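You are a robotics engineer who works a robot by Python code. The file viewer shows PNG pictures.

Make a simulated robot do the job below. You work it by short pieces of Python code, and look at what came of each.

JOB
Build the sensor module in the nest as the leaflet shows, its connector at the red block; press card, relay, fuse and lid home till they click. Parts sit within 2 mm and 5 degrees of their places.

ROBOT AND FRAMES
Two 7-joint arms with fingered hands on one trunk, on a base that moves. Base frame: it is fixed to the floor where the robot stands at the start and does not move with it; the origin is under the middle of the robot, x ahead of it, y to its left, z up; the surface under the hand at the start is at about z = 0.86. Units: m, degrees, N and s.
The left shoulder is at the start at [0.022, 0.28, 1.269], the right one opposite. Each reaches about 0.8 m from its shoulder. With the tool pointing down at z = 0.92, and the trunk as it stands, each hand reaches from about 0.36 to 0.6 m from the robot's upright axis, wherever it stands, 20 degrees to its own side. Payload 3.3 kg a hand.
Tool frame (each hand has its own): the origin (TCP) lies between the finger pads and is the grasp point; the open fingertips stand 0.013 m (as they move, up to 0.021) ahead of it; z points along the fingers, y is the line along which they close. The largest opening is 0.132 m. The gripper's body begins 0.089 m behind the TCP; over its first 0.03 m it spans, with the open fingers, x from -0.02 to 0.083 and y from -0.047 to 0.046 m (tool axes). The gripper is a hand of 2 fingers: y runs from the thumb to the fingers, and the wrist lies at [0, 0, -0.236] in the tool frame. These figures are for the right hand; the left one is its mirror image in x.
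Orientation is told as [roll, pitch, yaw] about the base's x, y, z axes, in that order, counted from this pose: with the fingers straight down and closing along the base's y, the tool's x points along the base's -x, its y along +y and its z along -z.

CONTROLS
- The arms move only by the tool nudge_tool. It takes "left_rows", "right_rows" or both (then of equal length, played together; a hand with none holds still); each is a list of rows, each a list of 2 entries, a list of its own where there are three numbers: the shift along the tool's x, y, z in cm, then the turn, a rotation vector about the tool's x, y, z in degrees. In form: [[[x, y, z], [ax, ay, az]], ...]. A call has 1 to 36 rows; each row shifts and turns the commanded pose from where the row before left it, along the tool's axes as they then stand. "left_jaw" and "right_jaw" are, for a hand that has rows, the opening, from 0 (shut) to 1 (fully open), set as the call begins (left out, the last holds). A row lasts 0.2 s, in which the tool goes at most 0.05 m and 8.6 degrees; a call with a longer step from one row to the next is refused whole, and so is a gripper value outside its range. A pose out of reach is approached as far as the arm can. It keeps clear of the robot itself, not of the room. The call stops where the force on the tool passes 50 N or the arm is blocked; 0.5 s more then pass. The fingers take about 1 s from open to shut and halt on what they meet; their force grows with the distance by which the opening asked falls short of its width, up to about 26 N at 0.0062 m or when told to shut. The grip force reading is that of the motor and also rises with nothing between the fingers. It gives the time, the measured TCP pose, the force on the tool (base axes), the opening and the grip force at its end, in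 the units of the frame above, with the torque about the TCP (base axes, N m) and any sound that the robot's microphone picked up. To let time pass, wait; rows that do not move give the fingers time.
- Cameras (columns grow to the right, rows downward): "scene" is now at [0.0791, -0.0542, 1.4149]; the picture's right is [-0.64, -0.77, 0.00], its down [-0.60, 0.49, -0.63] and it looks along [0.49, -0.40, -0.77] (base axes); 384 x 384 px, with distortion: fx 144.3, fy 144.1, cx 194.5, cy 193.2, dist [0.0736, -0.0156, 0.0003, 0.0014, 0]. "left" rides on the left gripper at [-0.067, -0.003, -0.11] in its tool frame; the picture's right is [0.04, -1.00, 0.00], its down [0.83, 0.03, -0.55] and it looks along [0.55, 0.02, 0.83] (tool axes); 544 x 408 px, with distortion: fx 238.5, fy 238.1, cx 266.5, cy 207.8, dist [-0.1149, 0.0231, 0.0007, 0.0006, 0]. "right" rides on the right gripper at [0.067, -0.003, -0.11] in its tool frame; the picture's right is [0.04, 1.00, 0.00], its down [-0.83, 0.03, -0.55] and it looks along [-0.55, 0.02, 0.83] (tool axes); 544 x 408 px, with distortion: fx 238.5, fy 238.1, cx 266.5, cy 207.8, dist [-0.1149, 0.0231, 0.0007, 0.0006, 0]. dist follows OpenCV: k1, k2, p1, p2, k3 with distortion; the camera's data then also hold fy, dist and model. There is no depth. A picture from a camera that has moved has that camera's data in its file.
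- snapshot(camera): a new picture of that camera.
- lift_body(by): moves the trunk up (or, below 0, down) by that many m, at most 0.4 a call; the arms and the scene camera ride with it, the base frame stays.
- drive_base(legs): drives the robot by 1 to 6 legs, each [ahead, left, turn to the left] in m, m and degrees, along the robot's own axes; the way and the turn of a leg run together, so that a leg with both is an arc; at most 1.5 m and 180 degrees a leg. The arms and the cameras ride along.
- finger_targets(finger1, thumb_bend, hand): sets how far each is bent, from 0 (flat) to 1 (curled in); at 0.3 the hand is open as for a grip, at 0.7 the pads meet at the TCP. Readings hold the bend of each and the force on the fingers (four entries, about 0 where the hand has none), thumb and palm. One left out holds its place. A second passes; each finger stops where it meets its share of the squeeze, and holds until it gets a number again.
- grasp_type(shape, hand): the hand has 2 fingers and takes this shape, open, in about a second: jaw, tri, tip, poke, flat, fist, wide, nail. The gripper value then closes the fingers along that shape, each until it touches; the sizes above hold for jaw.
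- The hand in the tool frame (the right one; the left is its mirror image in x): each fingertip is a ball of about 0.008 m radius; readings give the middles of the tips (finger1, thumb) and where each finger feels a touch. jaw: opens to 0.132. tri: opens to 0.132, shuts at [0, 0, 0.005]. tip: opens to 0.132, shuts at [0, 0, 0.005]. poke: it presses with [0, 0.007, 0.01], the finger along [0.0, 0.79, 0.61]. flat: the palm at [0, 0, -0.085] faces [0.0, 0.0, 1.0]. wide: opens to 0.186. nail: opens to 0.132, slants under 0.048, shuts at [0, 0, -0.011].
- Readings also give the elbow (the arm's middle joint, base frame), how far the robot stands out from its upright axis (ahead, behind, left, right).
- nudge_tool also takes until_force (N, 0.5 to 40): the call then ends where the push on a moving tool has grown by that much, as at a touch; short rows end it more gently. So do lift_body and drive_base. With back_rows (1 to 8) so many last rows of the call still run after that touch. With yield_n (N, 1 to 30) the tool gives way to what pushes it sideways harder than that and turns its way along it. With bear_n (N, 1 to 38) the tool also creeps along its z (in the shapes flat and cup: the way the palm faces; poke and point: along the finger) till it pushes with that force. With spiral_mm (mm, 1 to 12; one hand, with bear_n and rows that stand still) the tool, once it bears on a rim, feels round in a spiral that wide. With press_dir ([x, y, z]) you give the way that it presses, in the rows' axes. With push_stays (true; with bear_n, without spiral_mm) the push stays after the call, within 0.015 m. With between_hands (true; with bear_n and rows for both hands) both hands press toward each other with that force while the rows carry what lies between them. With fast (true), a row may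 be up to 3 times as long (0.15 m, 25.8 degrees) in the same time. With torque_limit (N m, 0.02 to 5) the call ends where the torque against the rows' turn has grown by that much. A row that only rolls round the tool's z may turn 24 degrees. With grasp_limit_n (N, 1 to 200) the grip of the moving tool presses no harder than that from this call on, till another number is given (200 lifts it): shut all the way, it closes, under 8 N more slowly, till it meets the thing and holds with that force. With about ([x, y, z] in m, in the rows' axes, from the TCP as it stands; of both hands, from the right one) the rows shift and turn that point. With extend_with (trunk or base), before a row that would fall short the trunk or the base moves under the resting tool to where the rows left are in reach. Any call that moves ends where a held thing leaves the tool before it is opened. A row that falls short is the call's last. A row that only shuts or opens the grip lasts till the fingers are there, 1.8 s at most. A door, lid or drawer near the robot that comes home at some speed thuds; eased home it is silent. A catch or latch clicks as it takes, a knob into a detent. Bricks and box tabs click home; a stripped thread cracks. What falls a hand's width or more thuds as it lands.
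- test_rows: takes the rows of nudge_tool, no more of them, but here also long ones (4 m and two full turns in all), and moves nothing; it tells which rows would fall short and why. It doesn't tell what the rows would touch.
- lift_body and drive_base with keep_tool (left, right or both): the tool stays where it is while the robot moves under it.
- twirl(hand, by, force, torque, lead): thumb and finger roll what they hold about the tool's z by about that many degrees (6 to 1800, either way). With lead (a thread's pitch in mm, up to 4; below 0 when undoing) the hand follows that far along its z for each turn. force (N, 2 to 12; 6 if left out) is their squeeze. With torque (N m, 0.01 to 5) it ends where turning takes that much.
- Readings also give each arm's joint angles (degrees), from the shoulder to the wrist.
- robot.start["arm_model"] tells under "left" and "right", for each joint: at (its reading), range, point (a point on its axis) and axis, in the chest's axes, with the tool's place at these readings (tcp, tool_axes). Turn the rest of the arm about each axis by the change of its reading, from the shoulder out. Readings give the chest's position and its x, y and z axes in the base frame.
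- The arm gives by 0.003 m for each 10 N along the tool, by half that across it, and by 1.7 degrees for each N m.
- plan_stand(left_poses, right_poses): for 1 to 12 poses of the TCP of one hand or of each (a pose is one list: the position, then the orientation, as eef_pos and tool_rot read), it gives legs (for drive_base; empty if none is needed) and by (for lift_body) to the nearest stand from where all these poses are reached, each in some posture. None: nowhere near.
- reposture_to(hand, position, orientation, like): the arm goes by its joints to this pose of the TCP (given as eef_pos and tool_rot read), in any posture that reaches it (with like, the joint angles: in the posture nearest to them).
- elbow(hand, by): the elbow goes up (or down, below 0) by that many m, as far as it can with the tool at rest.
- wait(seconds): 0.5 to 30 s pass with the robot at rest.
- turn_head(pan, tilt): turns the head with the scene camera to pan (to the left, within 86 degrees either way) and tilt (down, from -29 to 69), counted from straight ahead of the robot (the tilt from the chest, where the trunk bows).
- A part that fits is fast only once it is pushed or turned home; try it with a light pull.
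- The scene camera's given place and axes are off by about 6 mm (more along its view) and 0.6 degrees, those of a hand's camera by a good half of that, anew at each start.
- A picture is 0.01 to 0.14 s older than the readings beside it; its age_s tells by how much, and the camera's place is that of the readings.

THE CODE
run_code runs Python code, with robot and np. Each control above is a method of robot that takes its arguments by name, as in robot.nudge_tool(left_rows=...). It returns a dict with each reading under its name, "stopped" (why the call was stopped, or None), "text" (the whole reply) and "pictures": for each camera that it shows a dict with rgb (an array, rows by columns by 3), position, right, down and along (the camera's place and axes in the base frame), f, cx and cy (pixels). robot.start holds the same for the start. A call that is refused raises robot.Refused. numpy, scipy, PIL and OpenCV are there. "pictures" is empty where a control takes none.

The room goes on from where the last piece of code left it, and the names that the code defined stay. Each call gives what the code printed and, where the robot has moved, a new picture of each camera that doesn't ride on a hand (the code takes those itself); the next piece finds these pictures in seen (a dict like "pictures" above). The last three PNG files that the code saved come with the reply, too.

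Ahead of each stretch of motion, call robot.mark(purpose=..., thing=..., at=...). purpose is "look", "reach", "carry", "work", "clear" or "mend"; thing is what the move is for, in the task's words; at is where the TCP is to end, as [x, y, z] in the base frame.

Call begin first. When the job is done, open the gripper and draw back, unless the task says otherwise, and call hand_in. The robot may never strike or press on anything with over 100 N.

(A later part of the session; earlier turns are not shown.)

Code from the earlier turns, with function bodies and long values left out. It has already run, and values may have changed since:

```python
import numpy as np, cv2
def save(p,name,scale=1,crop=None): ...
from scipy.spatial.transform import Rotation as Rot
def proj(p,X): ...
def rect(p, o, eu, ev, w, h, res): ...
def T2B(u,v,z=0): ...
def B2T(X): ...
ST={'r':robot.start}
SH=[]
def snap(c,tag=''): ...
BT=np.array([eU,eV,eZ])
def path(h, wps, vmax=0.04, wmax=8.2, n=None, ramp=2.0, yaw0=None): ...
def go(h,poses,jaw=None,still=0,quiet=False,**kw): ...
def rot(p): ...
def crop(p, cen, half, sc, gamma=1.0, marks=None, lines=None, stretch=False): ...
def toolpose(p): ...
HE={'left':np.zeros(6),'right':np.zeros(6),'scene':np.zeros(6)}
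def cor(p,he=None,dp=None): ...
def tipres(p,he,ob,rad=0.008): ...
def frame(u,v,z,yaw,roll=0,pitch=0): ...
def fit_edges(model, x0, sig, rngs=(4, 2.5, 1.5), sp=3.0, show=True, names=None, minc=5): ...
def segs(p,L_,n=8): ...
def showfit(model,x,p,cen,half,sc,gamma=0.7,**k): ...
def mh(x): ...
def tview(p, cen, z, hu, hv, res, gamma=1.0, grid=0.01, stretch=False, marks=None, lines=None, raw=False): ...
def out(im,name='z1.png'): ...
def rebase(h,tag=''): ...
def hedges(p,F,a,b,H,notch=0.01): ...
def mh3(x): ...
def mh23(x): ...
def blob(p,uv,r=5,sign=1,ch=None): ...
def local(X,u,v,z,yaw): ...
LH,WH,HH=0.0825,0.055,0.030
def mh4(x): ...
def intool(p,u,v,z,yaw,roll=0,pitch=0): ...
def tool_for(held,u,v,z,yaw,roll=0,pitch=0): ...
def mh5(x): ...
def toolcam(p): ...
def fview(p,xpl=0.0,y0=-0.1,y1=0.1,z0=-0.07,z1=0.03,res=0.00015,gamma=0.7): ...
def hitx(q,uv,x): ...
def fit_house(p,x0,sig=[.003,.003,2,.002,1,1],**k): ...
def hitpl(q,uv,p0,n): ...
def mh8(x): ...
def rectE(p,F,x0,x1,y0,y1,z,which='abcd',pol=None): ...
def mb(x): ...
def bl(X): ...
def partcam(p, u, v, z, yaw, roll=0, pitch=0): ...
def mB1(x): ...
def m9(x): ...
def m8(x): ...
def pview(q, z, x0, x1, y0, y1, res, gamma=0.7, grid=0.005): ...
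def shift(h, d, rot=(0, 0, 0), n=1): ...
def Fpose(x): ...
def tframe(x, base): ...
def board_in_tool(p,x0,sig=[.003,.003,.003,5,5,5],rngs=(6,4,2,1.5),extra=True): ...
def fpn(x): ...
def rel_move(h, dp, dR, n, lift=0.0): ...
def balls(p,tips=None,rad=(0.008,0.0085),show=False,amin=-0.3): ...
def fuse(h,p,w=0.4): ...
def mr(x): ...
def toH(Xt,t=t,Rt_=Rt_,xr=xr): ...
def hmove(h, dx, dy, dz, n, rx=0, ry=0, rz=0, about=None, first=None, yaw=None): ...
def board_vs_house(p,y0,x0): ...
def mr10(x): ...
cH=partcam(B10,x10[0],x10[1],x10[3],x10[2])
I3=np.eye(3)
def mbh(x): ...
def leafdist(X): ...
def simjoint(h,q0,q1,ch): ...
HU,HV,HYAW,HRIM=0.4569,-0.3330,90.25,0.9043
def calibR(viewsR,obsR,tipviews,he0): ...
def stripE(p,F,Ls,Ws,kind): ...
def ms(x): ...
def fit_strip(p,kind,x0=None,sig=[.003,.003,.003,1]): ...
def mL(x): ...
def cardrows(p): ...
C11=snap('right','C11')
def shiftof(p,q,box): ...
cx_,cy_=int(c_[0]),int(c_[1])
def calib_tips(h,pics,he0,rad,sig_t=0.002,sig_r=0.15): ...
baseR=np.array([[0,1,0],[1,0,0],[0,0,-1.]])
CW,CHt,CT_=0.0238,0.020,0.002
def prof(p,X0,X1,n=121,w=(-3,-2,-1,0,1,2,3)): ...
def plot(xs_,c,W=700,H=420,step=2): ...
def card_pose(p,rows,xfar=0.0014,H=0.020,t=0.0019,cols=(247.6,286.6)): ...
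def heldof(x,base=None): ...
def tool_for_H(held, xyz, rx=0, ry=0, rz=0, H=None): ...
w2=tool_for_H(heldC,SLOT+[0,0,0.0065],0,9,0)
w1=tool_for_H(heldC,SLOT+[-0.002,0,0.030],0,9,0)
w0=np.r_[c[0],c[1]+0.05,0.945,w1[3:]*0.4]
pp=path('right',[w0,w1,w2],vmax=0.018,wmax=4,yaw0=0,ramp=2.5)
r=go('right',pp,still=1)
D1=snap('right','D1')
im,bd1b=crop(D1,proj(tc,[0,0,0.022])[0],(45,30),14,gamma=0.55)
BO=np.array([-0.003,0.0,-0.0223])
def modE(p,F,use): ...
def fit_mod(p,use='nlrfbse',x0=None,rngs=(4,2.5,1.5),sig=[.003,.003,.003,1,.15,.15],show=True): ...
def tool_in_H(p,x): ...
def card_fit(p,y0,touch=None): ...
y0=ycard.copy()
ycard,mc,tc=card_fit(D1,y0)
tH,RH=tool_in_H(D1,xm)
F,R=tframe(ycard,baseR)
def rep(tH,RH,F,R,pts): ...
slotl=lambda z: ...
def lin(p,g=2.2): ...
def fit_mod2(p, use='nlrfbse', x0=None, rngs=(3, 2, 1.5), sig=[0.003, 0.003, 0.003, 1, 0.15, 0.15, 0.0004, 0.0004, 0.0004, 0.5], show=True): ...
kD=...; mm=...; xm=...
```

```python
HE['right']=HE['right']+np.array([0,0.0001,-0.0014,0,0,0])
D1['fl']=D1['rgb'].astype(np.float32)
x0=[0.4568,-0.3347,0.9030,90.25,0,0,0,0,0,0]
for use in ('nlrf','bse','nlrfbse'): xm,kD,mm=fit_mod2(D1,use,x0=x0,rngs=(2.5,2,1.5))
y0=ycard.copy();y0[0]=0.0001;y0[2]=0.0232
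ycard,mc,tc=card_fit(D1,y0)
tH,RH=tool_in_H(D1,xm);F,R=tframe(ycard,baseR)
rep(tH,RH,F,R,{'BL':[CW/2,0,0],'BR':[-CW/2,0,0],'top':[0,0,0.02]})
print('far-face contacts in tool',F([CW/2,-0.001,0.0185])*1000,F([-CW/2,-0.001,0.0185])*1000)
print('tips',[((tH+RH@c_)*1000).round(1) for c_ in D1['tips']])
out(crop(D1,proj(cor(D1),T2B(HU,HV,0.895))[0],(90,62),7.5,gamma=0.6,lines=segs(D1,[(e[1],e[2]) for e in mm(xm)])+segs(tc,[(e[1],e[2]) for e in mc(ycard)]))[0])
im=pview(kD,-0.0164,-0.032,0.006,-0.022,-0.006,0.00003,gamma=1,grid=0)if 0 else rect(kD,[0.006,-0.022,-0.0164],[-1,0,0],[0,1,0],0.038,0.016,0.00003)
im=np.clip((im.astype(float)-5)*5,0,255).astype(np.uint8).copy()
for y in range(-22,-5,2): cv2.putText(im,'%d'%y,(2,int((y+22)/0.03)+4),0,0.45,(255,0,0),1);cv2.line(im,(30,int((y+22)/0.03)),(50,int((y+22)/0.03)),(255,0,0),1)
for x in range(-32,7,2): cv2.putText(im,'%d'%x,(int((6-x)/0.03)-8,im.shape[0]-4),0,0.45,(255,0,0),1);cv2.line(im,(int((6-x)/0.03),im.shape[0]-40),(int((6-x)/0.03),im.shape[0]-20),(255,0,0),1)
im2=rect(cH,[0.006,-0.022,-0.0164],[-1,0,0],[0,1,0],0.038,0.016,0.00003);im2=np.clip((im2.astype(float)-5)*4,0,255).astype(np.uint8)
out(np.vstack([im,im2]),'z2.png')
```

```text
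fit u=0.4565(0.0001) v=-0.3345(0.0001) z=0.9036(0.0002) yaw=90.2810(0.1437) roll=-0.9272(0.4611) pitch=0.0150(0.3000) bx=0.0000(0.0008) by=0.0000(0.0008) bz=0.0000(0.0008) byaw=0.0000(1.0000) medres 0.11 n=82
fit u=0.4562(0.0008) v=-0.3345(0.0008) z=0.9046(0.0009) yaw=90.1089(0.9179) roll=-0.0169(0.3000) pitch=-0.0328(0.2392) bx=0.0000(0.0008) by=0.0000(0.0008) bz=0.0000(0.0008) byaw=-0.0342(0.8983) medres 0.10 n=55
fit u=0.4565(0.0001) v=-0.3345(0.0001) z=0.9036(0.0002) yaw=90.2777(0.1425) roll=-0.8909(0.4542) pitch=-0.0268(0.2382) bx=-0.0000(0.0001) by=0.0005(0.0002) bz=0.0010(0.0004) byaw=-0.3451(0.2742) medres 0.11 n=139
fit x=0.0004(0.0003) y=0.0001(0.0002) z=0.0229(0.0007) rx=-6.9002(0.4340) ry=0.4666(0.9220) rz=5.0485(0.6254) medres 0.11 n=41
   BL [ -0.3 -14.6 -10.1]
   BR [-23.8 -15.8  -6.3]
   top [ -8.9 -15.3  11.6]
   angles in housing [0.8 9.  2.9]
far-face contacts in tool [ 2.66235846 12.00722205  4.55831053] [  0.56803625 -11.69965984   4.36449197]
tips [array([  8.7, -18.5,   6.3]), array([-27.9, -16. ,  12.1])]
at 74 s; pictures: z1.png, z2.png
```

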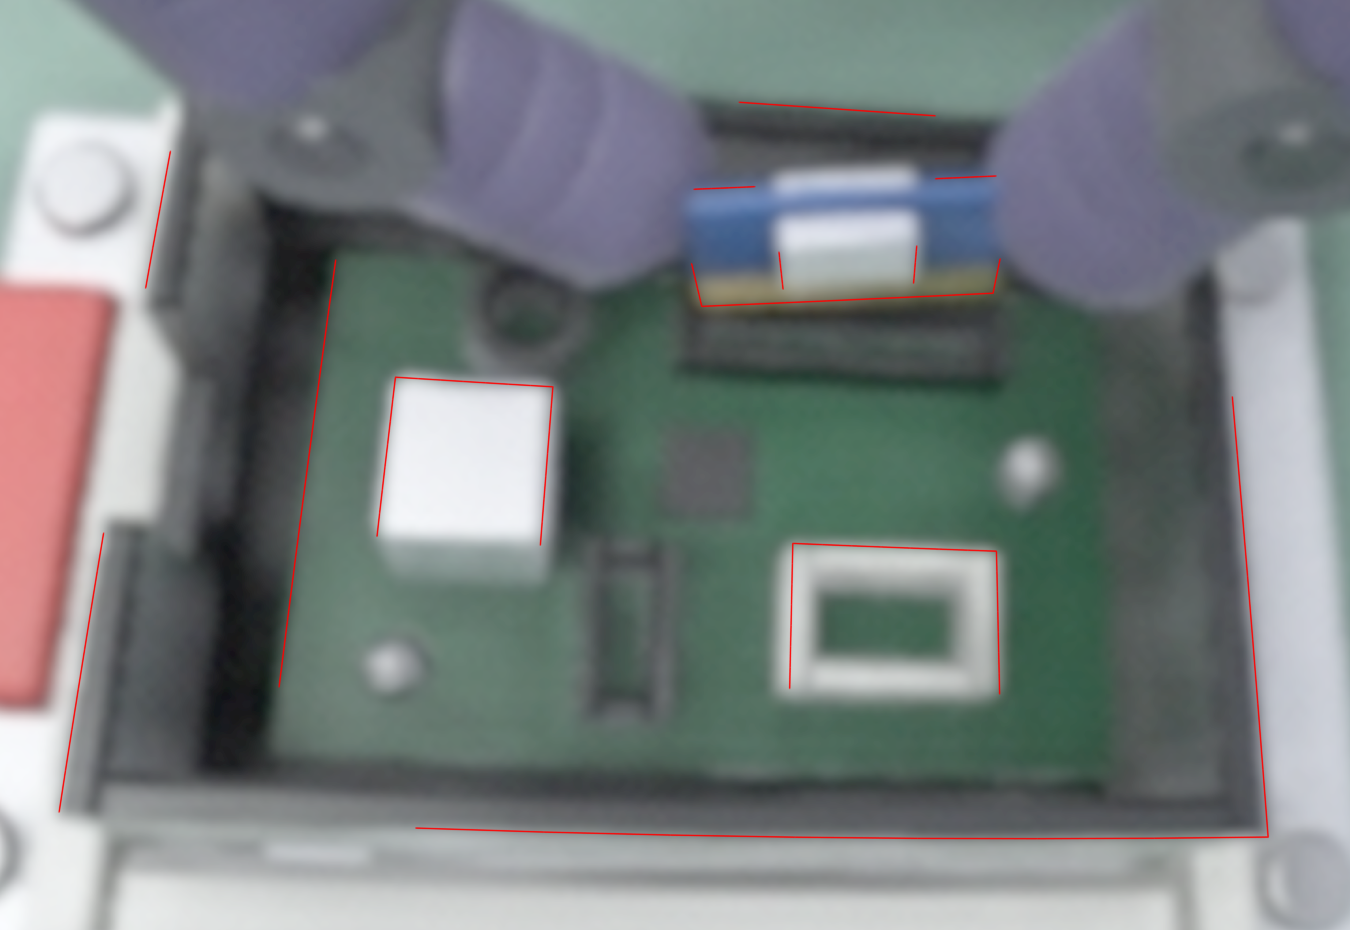

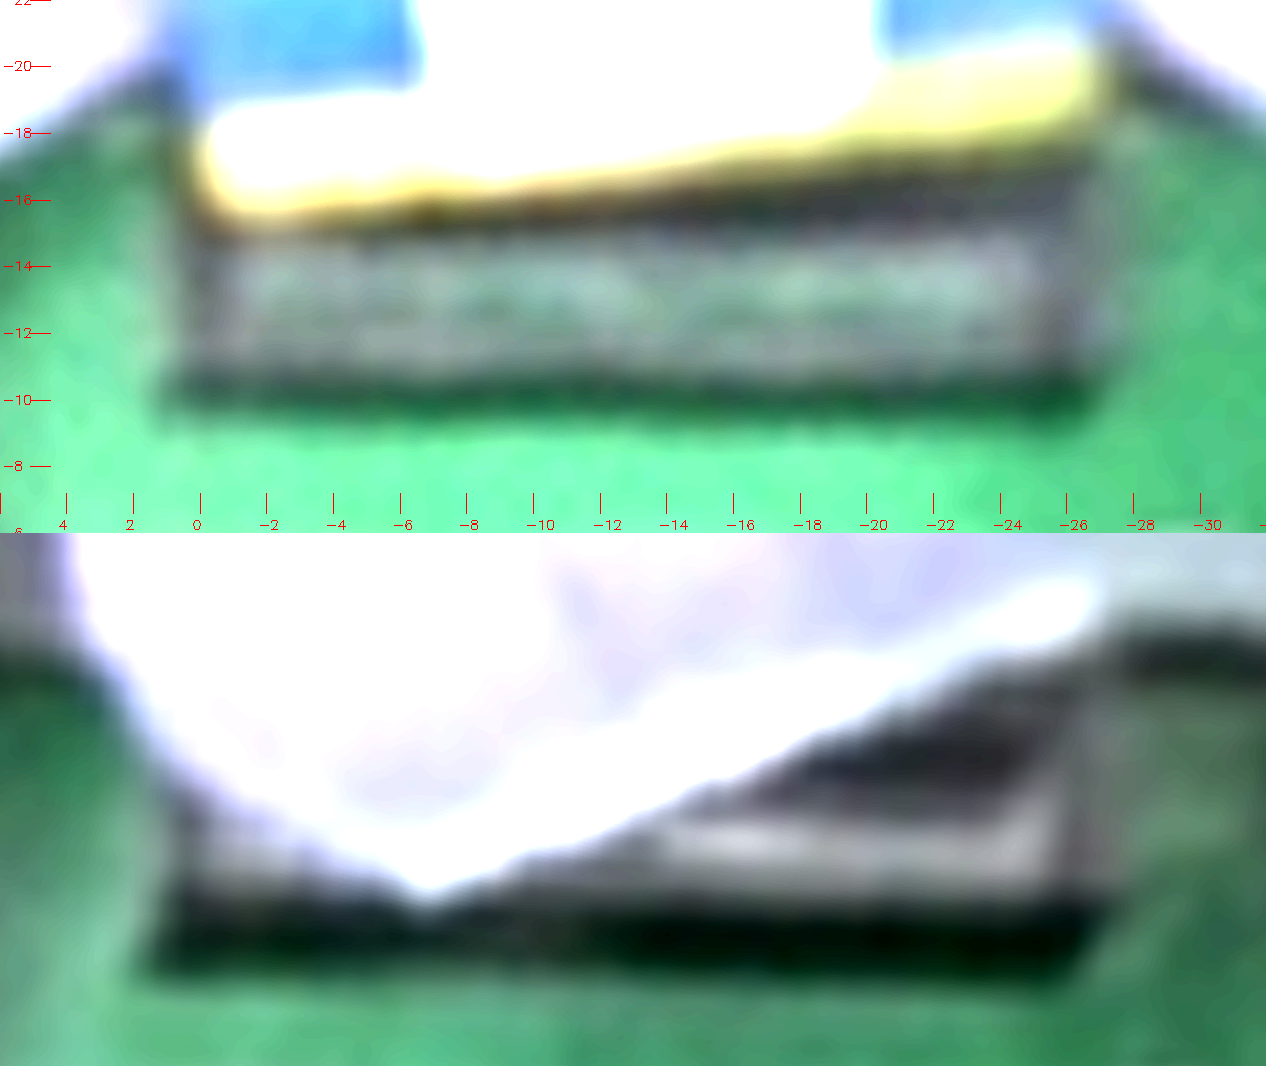

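```python
def plan_rel(tH,RH,held,xyz,rx,ry,rz):
    Ro=Rot.from_euler('xyz',[rx,ry,rz],degrees=True).as_matrix();R2=Ro@held[1].T;t2=np.array(xyz)-R2@held[0]
    return RH.T@(t2-tH),RH.T@R2,t2,R2
SLOT=np.array([-0.0131,-0.0142,-0.0163])
heldC=heldof(ycard)
dp,dR,t2,R2=plan_rel(tH,RH,heldC,SLOT+[0,0,0.0034],-4.5,9,-0.3);print(dp*1000,np.degrees(Rot.from_matrix(dR).as_rotvec()),[((t2+R2@c_)*1000).round(1) for c_ in D1['tips']])
r=go('right',rel_move('right',dp,dR,3),still=1);print(r['right_fingertips'],r['right_finger forces'])
D2=snap('right','D2');fuse('right',D2)
def check_card(p,xm0,y0):
    xm,kD,mm=fit_mod2(p,x0=xm0,rngs=(3,2,1.5),sig=[.002,.002,.002,.5,.1,.1,.0002,.0002,.0002,0.2])
    y,mc,tc=card_fit(p,y0);tH,RH=tool_in_H(p,xm);F,R=tframe(y,baseR)
    rep(tH,RH,F,R,{'BL':[CW/2,0,0],'BR':[-CW/2,0,0],'top':[0,0,0.02]})
    print('far-face contacts in tool',(F([CW/2,-0.001,0.0185])*1000).round(1),(F([-CW/2,-0.001,0.0185])*1000).round(1),'tips',[((tH+RH@c_)*1000).round(1) for c_ in p['tips']],cardrows(p))
    out(crop(p,proj(cor(p),T2B(HU,HV,0.895))[0],(90,62),7.5,gamma=0.6,lines=segs(p,[(e[1],e[2]) for e in mm(xm)])+segs(tc,[(e[1],e[2]) for e in mc(y)]))[0])
    out(crop(p,proj(tc,[0,0,0.020])[0],(40,24),16,gamma=0.45)[0],'z2.png')
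    return xm,y,tH,RH,kD
xm0=xm.copy();xm0[4]=0
xm,ycard,tH,RH,kD=check_card(D2,xm0,ycard)
```

```text
[ 2.24765324 -0.57293084  4.95104972] [-0.74142214 -4.73054845  3.0808018 ] [array([  7.5, -17. ,   2. ]), array([-29. , -12.6,   7.3])]
t=74.7 stop=stopped in row 4 (right hand): the held thing left the tool; the commanded pose is now the measured one
 right T[ 0.4735 -0.3422  0.9141] rpy[-8.8  2.4 -4.8] F[-0.7 -0.3  0.3] M[-0.02  0.   -0.03] w=0.0181 g=0.0 q=[ 100.   13. -122.   80.  -71.   14.   75.]
  right_touch: [[-0.0068, 0.0177, 0.0074], None]
  right joints allow a turn about the tool's z of: [100.0, -260.0]
  stopped in row 4 (right hand): the held thing left the tool; the commanded pose is now the measured one
  cmd [ 0.4735 -0.3422  0.9141 -8.8     2.4    -4.8   ]
[[-0.0003, 0.017, 0.0049], [0.0003, -0.0179, 0.0053]] [0.4, 0.1, 0.0, 0.0, 0.0, 0.0]
  act [0.4732, -0.3421, 0.9142, -8.8071, 2.3886, -4.8349] diff [-0.2, 0.1, 0.1, -0.0, -0.0, -0.0]
fit u=0.4567(0.0001) v=-0.3337(0.0001) z=0.9032(0.0001) yaw=90.2002(0.1393) roll=-0.8841(0.3671) pitch=-0.0183(0.1745) bx=0.0000(0.0001) by=0.0006(0.0002) bz=0.0010(0.0003) byaw=-0.4012(0.2294) medres 0.10 n=135
fit x=0.0010(0.0003) y=0.0001(0.0003) z=0.0230(0.0006) rx=-10.5534(0.5513) ry=-0.1534(2.1913) rz=-1.0200(1.2784) medres 0.20 n=35
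   BL [  0.3 -14.6 -13.3]
   BR [-23.1 -12.3  -9.7]
   top [ -8.2 -11.2   8.1]
   angles in housing [-7.4  8.8 -5.7]
far-face contacts in tool [ 3.2 12.   4.6] [  3.6 -11.8   4.6] tips [array([  7.8, -17.4,   3.6]), array([-26.6, -14. ,   8.7])] [[200.02, 185.59, 180.13], [196.41, 178.55, 176.85]]
at 75 s; pictures: scene, z1.png, z2.png
```

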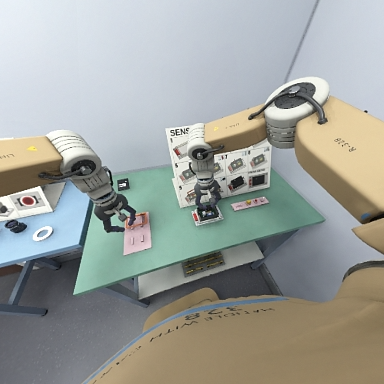

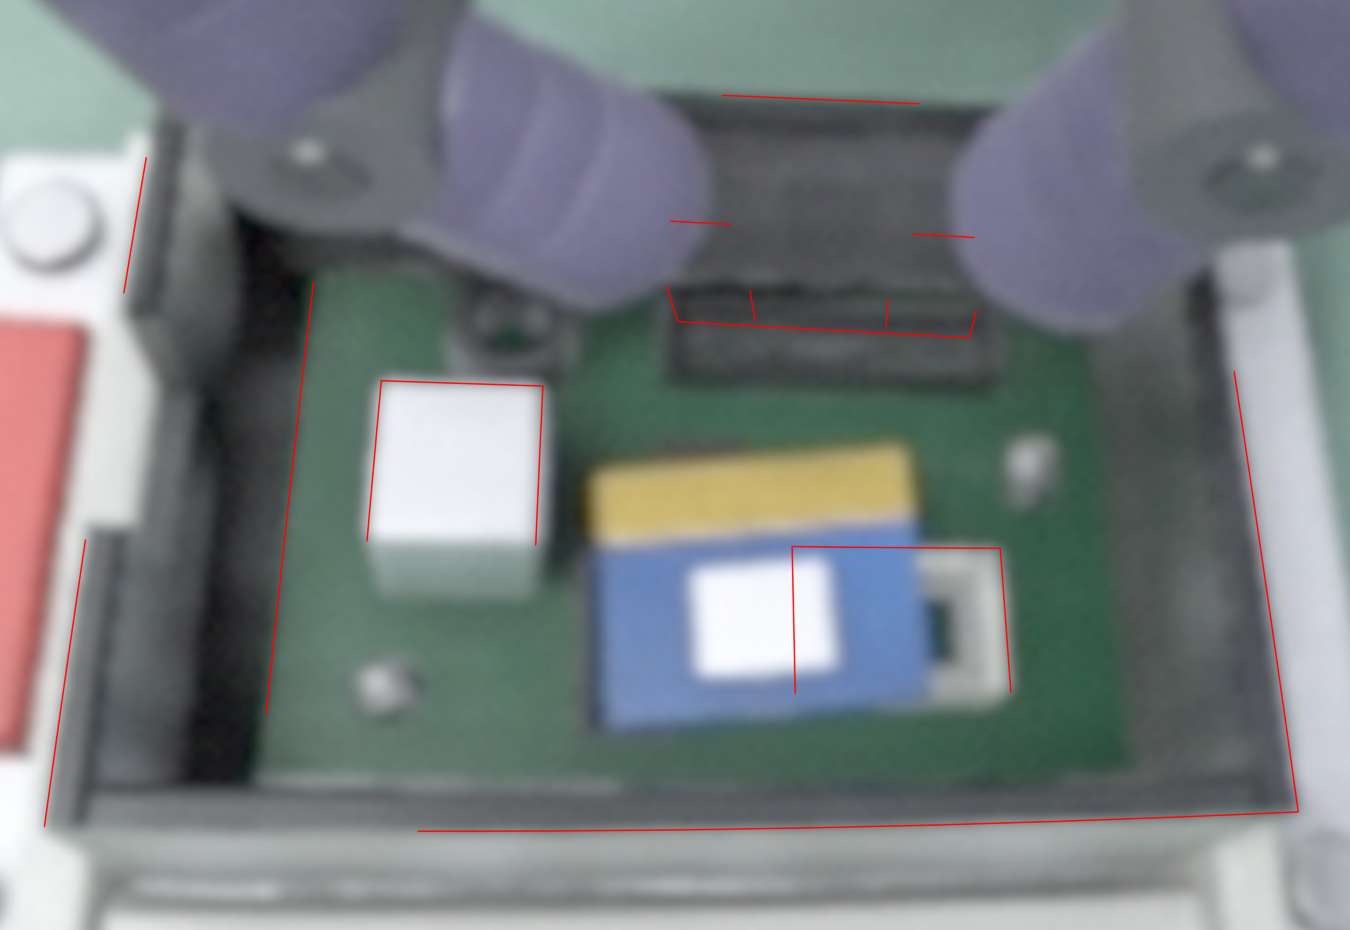

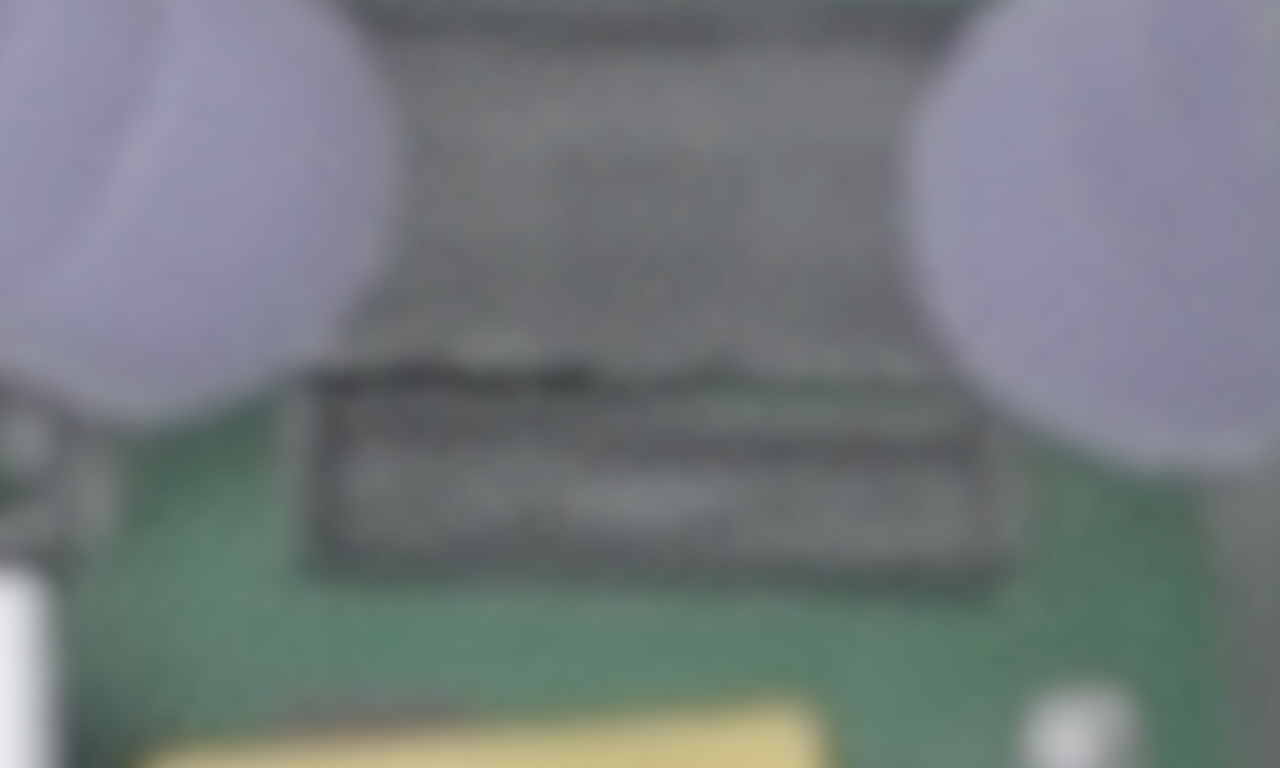

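```python
import inspect
D3=snap('right','D3')
save(rot(D3),'z1.png',2)
print(D3.keys())
out(crop(D3,proj(cor(D3),T2B(HU,HV,0.895))[0],(90,62),7.5,gamma=0.6)[0],'z2.png')
out(crop(D2,proj(cor(D2),T2B(HU,HV,0.895))[0],(90,62),7.5,gamma=0.6)[0],'z3.png')
```

```text
dict_keys(['position', 'right', 'down', 'along', 'f', 'cx', 'cy', 'fy', 'dist', 'model', 'age_s', 'rgb', 'cam', 'tag', 'tcp', 'R', 'tips', 'cam_in_tool'])
at 75 s; pictures: z1.png, z2.png, z3.png
```

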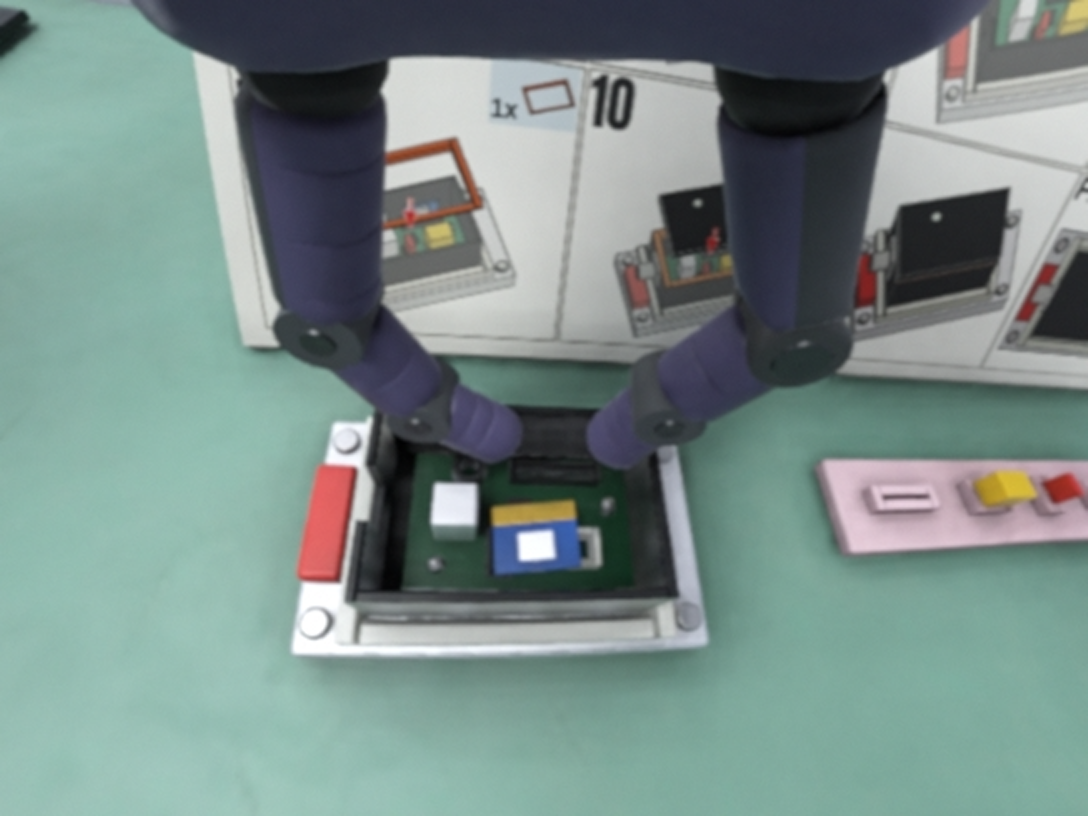

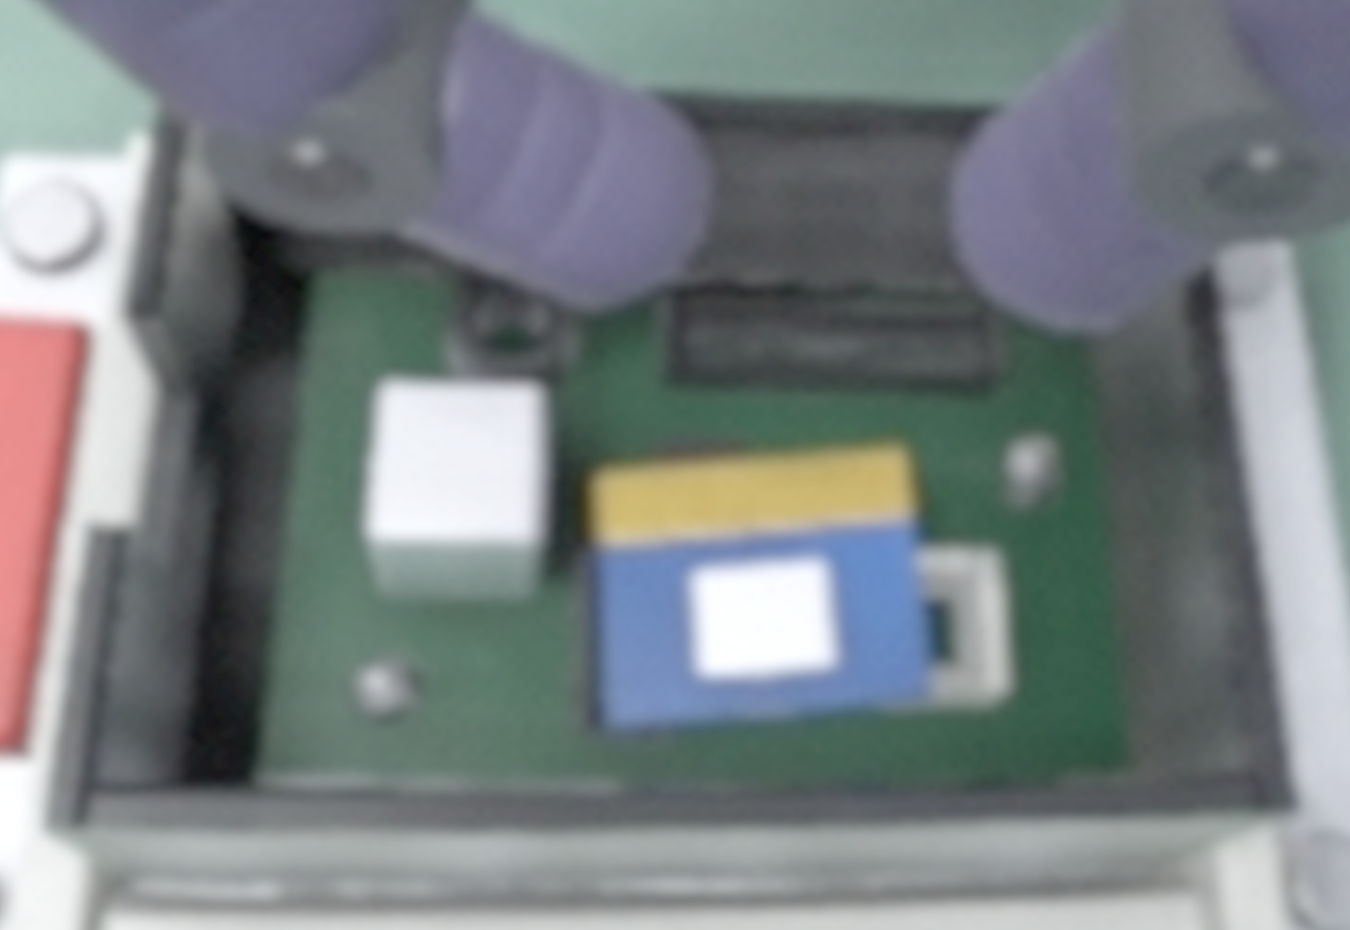

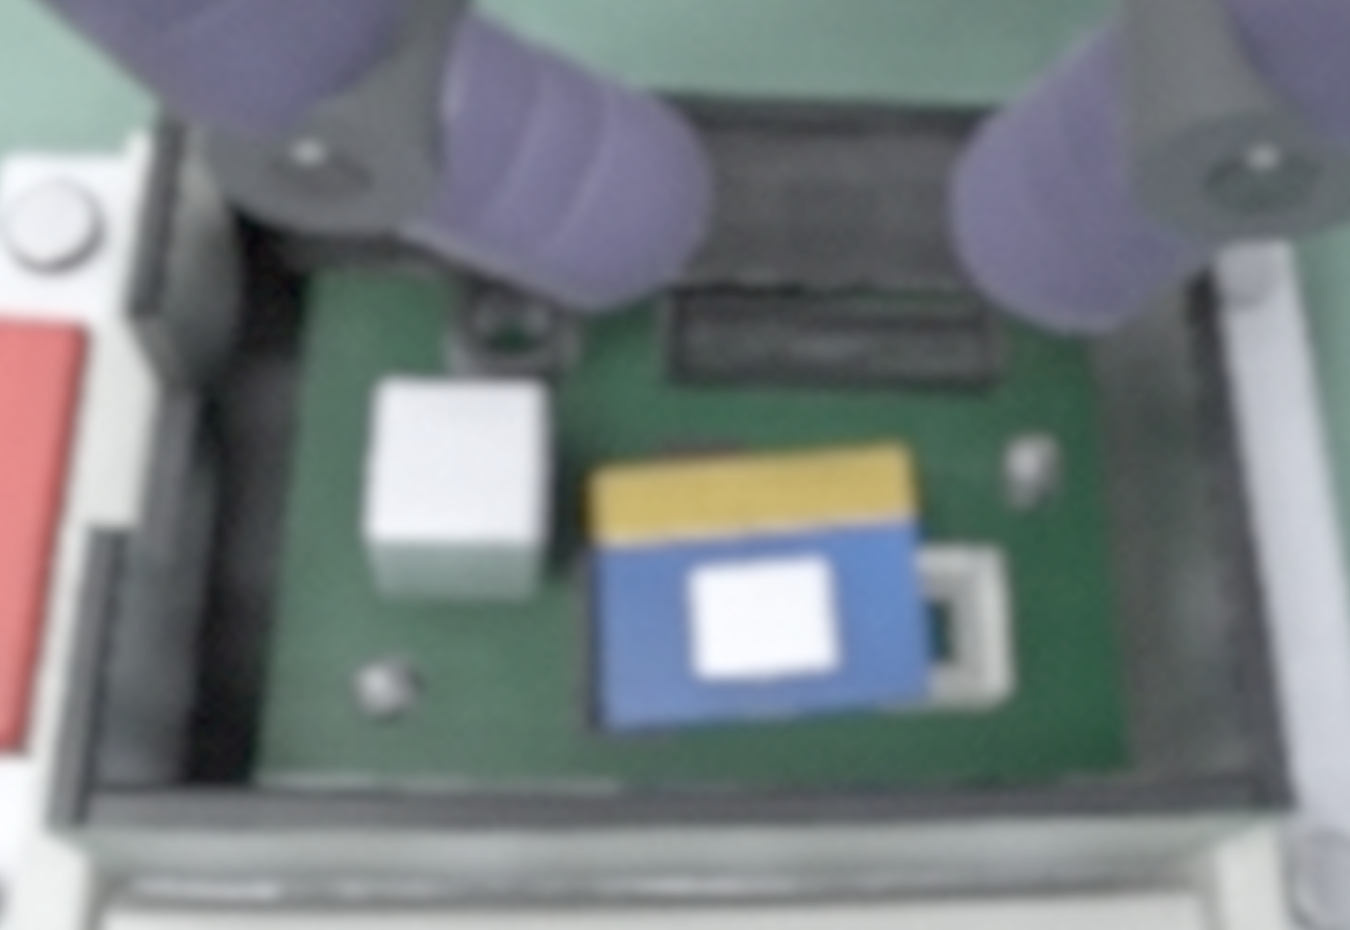

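```python
xm3,k3,mm=fit_mod2(D3,x0=xm,rngs=(3,2,1.5),sig=[.002,.002,.002,.5,.1,.1,.0002,.0002,.0002,0.2])
print(k3['position']*1000, CW)
im,back=crop(D3,proj(k3,[-0.005,0.007,-0.014])[0],(36,28),16,gamma=0.7)
out(im,'z1.png')
out(pview(k3,-0.014,-0.042,0.042,-0.028,0.028,0.00007),'z2.png')
tH,RH=tool_in_H(D3,xm3);print(tH*1000,RH.round(3))
```

```text
fit u=0.4568(0.0001) v=-0.3337(0.0001) z=0.9032(0.0001) yaw=90.2063(0.1391) roll=-0.9223(0.1822) pitch=-0.0213(0.1742) bx=0.0000(0.0001) by=0.0007(0.0001) bz=0.0011(0.0003) byaw=-0.4169(0.2262) medres 0.10 n=135
[ 11.01373874  42.33761039 122.67378049] 0.0238
[ -8.20795819 -16.06353061  11.1124128 ] [[ 0.089  0.985 -0.15 ]
 [ 0.994 -0.079  0.07 ]
 [ 0.057 -0.155 -0.986]]
at 75 s; pictures: z1.png, z2.png
```

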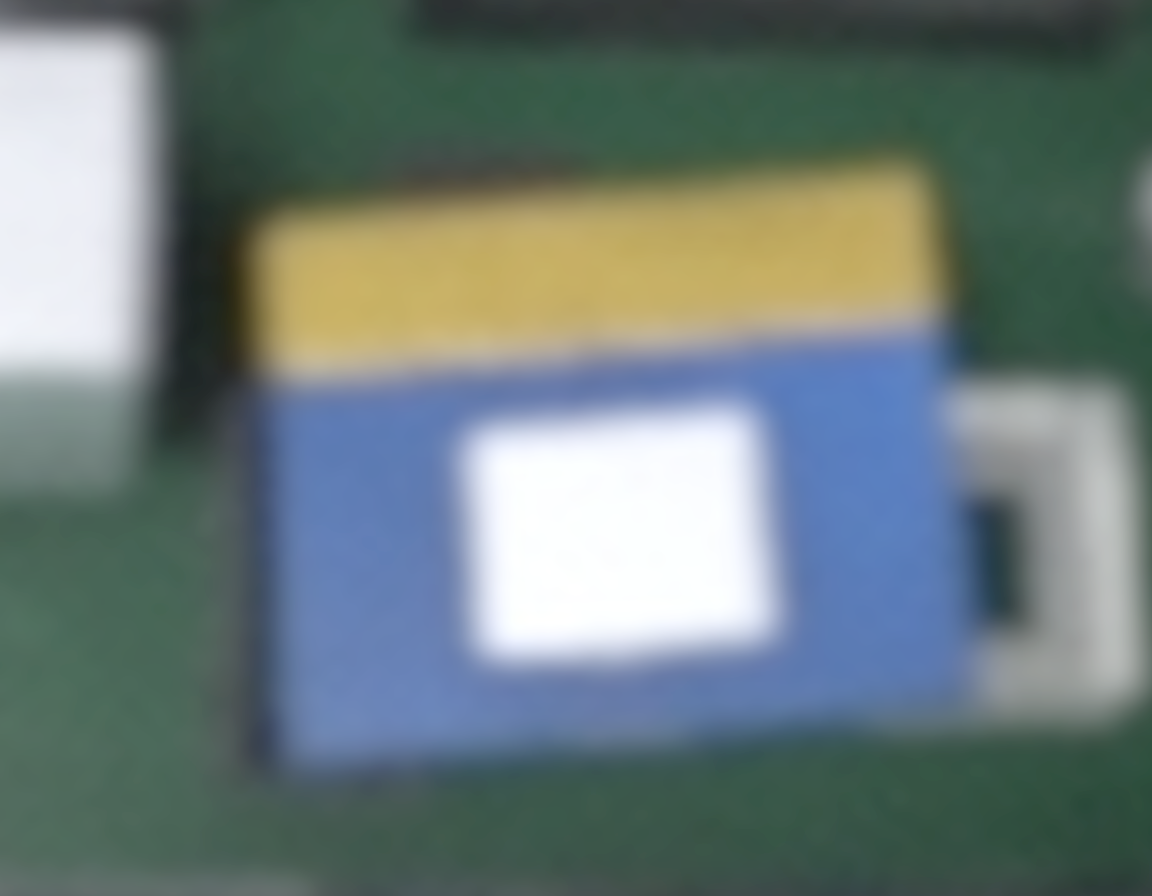

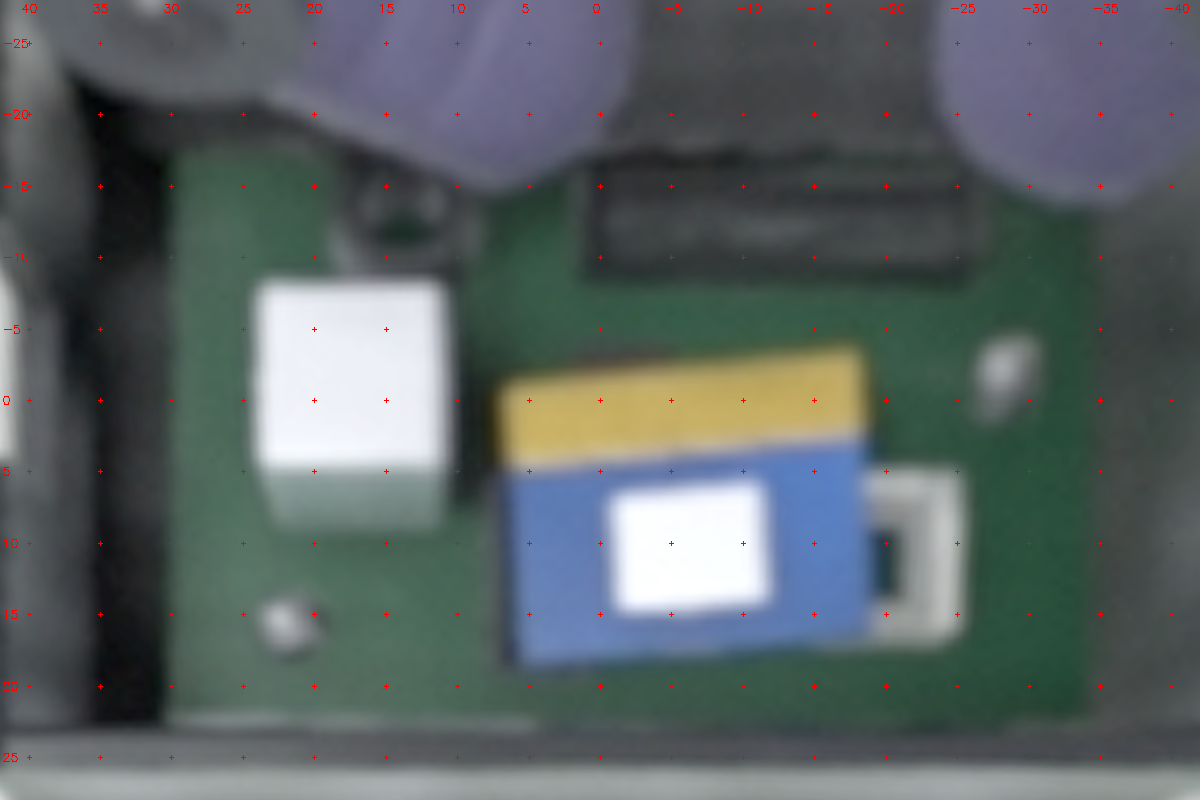

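```python
print([p['tag'] for p in SH][-30:])
def cardF(x):
    R=Rot.from_euler('xyz',x[3:6],degrees=True).as_matrix();o=np.array(x[:3]);return (lambda X:o+np.array(X,float)@R.T),R
def mflat(k):
    def m(x):
        F,_=cardF(x);a=0.012+x[6];b=0.010+x[6]
        return [(k,F([a,-b,0]),F([-a,-b,0])),(k,F([a,b,0]),F([-a+0.004,b,0])),(k,F([a,-b,0]),F([a,b,0])),(k,F([-a,-b,0]),F([-a,-0.003,0])),(k,F([-a,-0.002,0]),F([-a,b,0]))]
    return m
xc=fit_edges(mflat(k3),[-0.006,0.0075,-0.013,0,0,4,0],[.003,.003,.004,10,10,5,0.0001],names='x y z rx ry rz bloom'.split(),minc=3,sp=1.5)
out(crop(D3,proj(k3,[-0.005,0.007,-0.014])[0],(36,28),16,gamma=0.7,lines=segs(k3,[(e[1],e[2]) for e in mflat(k3)(xc)]))[0],'z1.png')
out(crop(D1,proj(cor(D1),T2B(HU,HV,0.895))[0],(90,62),7.5,gamma=0.6)[0],'z2.png')
```

```text
['A7', 'A8', 'A9', 'B1', 'B2', 'B3', 'B3b', 'B4', 'B5', 'B6', 'B7', 'B8', 'B9', 'B10', 'C0', 'CL', 'C1', 'C2', 'C3', 'C4', 'C5', 'C6', 'C7', 'C8', 'C9', 'C10', 'C11', 'D1', 'D2', 'D3']
fit x=-0.0057(0.0003) y=0.0084(0.0006) z=-0.0110(0.0023) rx=4.8758(1.2037) ry=6.8699(2.0480) rz=3.2039(0.4704) bloom=-0.0000(0.0002) medres 0.11 n=93
at 75 s; pictures: z1.png, z2.png
```

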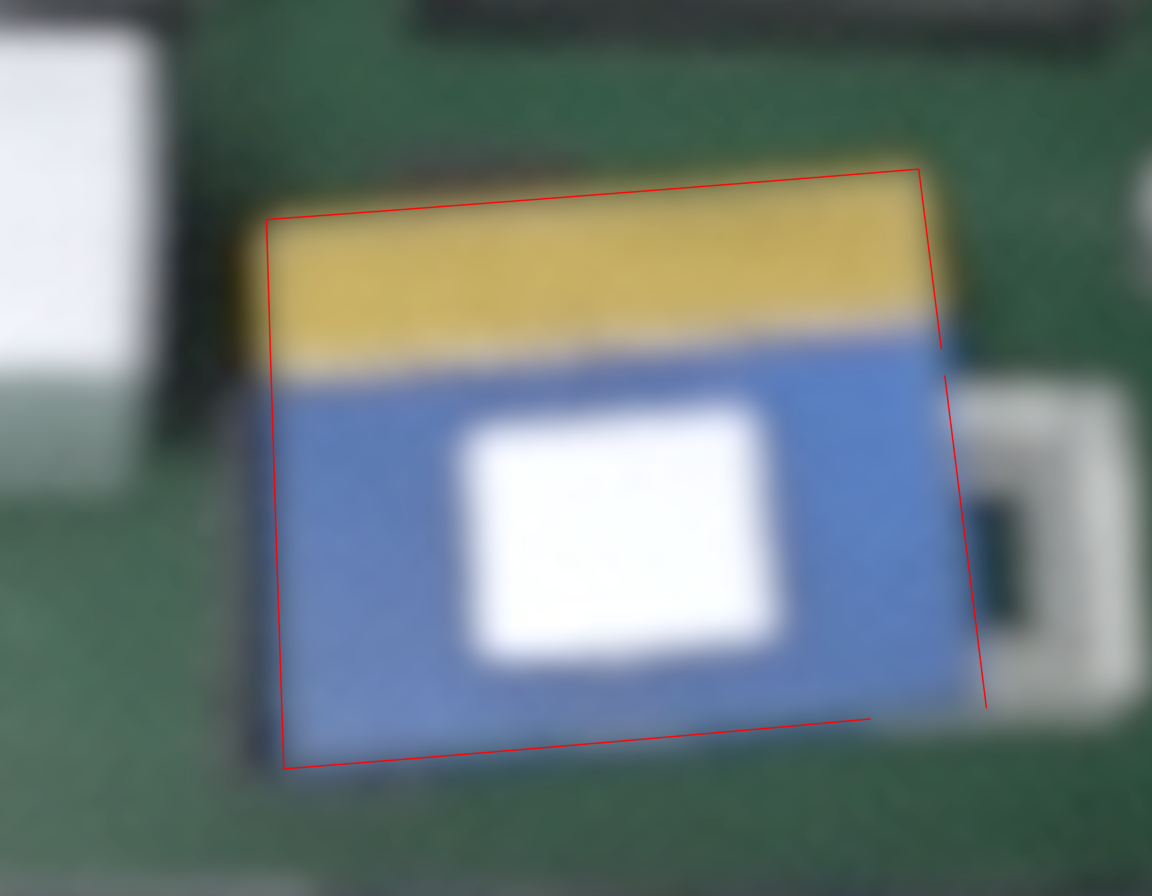

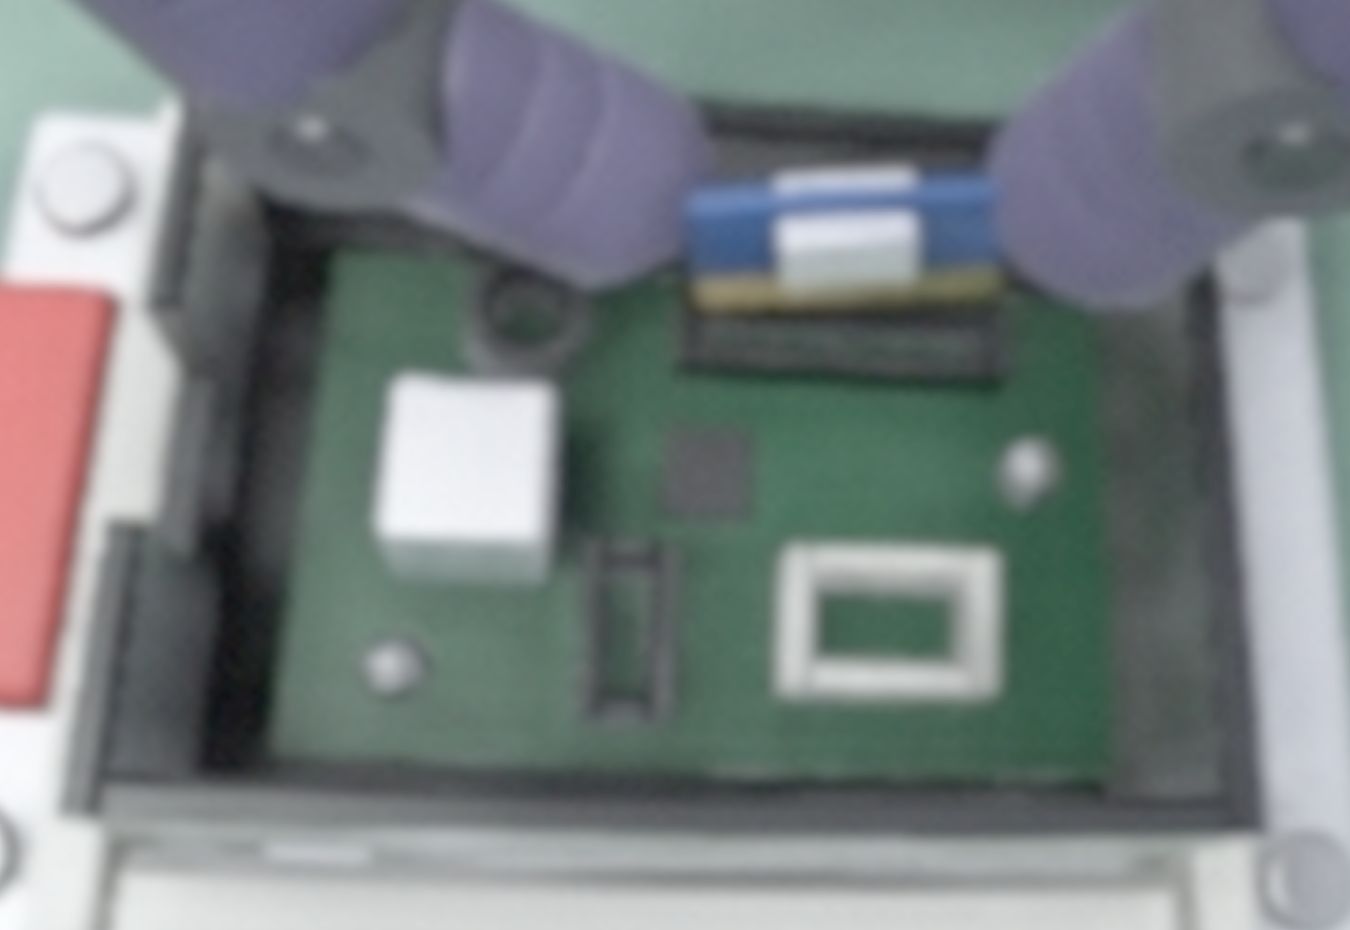

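```python
r=ST['r']
print(r['chest position'],r['chest axes'],B2T(np.array(r['chest position'])),r["right joints allow a turn about the tool's z of"],r['trunk travel left (down, up)'],r['stands out'],B2T(np.array(r['right_elbow'])),r['right_joint angles'])
print(r['text'])
```

```text
[-0.0047, -0.1532, 1.2704] [[0.9849, -0.1726, -0.0149], [0.1726, 0.985, 0.0003], [0.0146, -0.0029, 0.9999]] [ 0.03641186 -0.14888421  1.2704    ] [100.0, -260.0] [-0.553, 0.208] [0.499, 0.3, 0.34, 0.399] [ 0.3664529  -0.44464112  1.3046    ] [99.8, 13.4, -122.4, 79.7, -70.9, 14.0, 75.3]
time_s: 74.7
left_eef_pos: [0.4359, -0.1323, 0.9333]
left_tool_rot: [-0.2, -3.5, -161.4]
left_force: [0.1, 0.7, 0.9]
left_moment: [-0.02, -0.03, 0.01]
left_width: 0.0149
left_finger_force: 0.2
left_shape: jaw
left_bend: [0.65, 0.66]
left_finger forces: [0.0, 0.1, 0.1, 0.0, 0.1, 0.0]
left_fingertips: [[-0.001, 0.0153, 0.0049], [0.0007, -0.0167, 0.0047]]
left_joint angles: [97.4, -1.0, -114.1, 64.6, -70.3, 19.6, 95.5]
left_elbow: [0.3387, 0.0422, 1.2934]
right_eef_pos: [0.3648, -0.4563, 0.9141]
right_tool_rot: [-8.8, 2.4, -20.3]
right_force: [-0.8, -0.1, 0.3]
right_moment: [-0.02, 0.01, -0.03]
right_width: 0.0181
right_finger_force: 0.0
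right_shape: jaw
right_bend: [0.65, 0.65]
right_finger forces: [0.4, 0.1, 0.0, 0.0, 0.0, 0.0]
right_fingertips: [[-0.0003, 0.017, 0.0049], [0.0003, -0.0179, 0.0053]]
right_touch: [[-0.0068, 0.0177, 0.0074], -]
right_joint angles: [99.8, 13.4, -122.4, 79.7, -70.9, 14.0, 75.3]
right_elbow: [0.2343, -0.5264, 1.3046]
right joints allow a turn about the tool's z of: [100.0, -260.0]
trunk travel left (down, up): [-0.553, 0.208]
robot x, y, heading: [-0.0118, -0.1523, -10.1]
stands out: [0.499, 0.3, 0.34, 0.399]
chest position: [-0.0047, -0.1532, 1.2704]
chest axes: [[0.9849, -0.1726, -0.0149], [0.1726, 0.985, 0.0003], [0.0146, -0.0029, 0.9999]]
head pan, tilt: [-21.9, 48.1]
stopped in row 4 (right hand): the held thing left the tool; the commanded pose is now the measured one
at 75 s; pictures: none, as the robot has not moved
```

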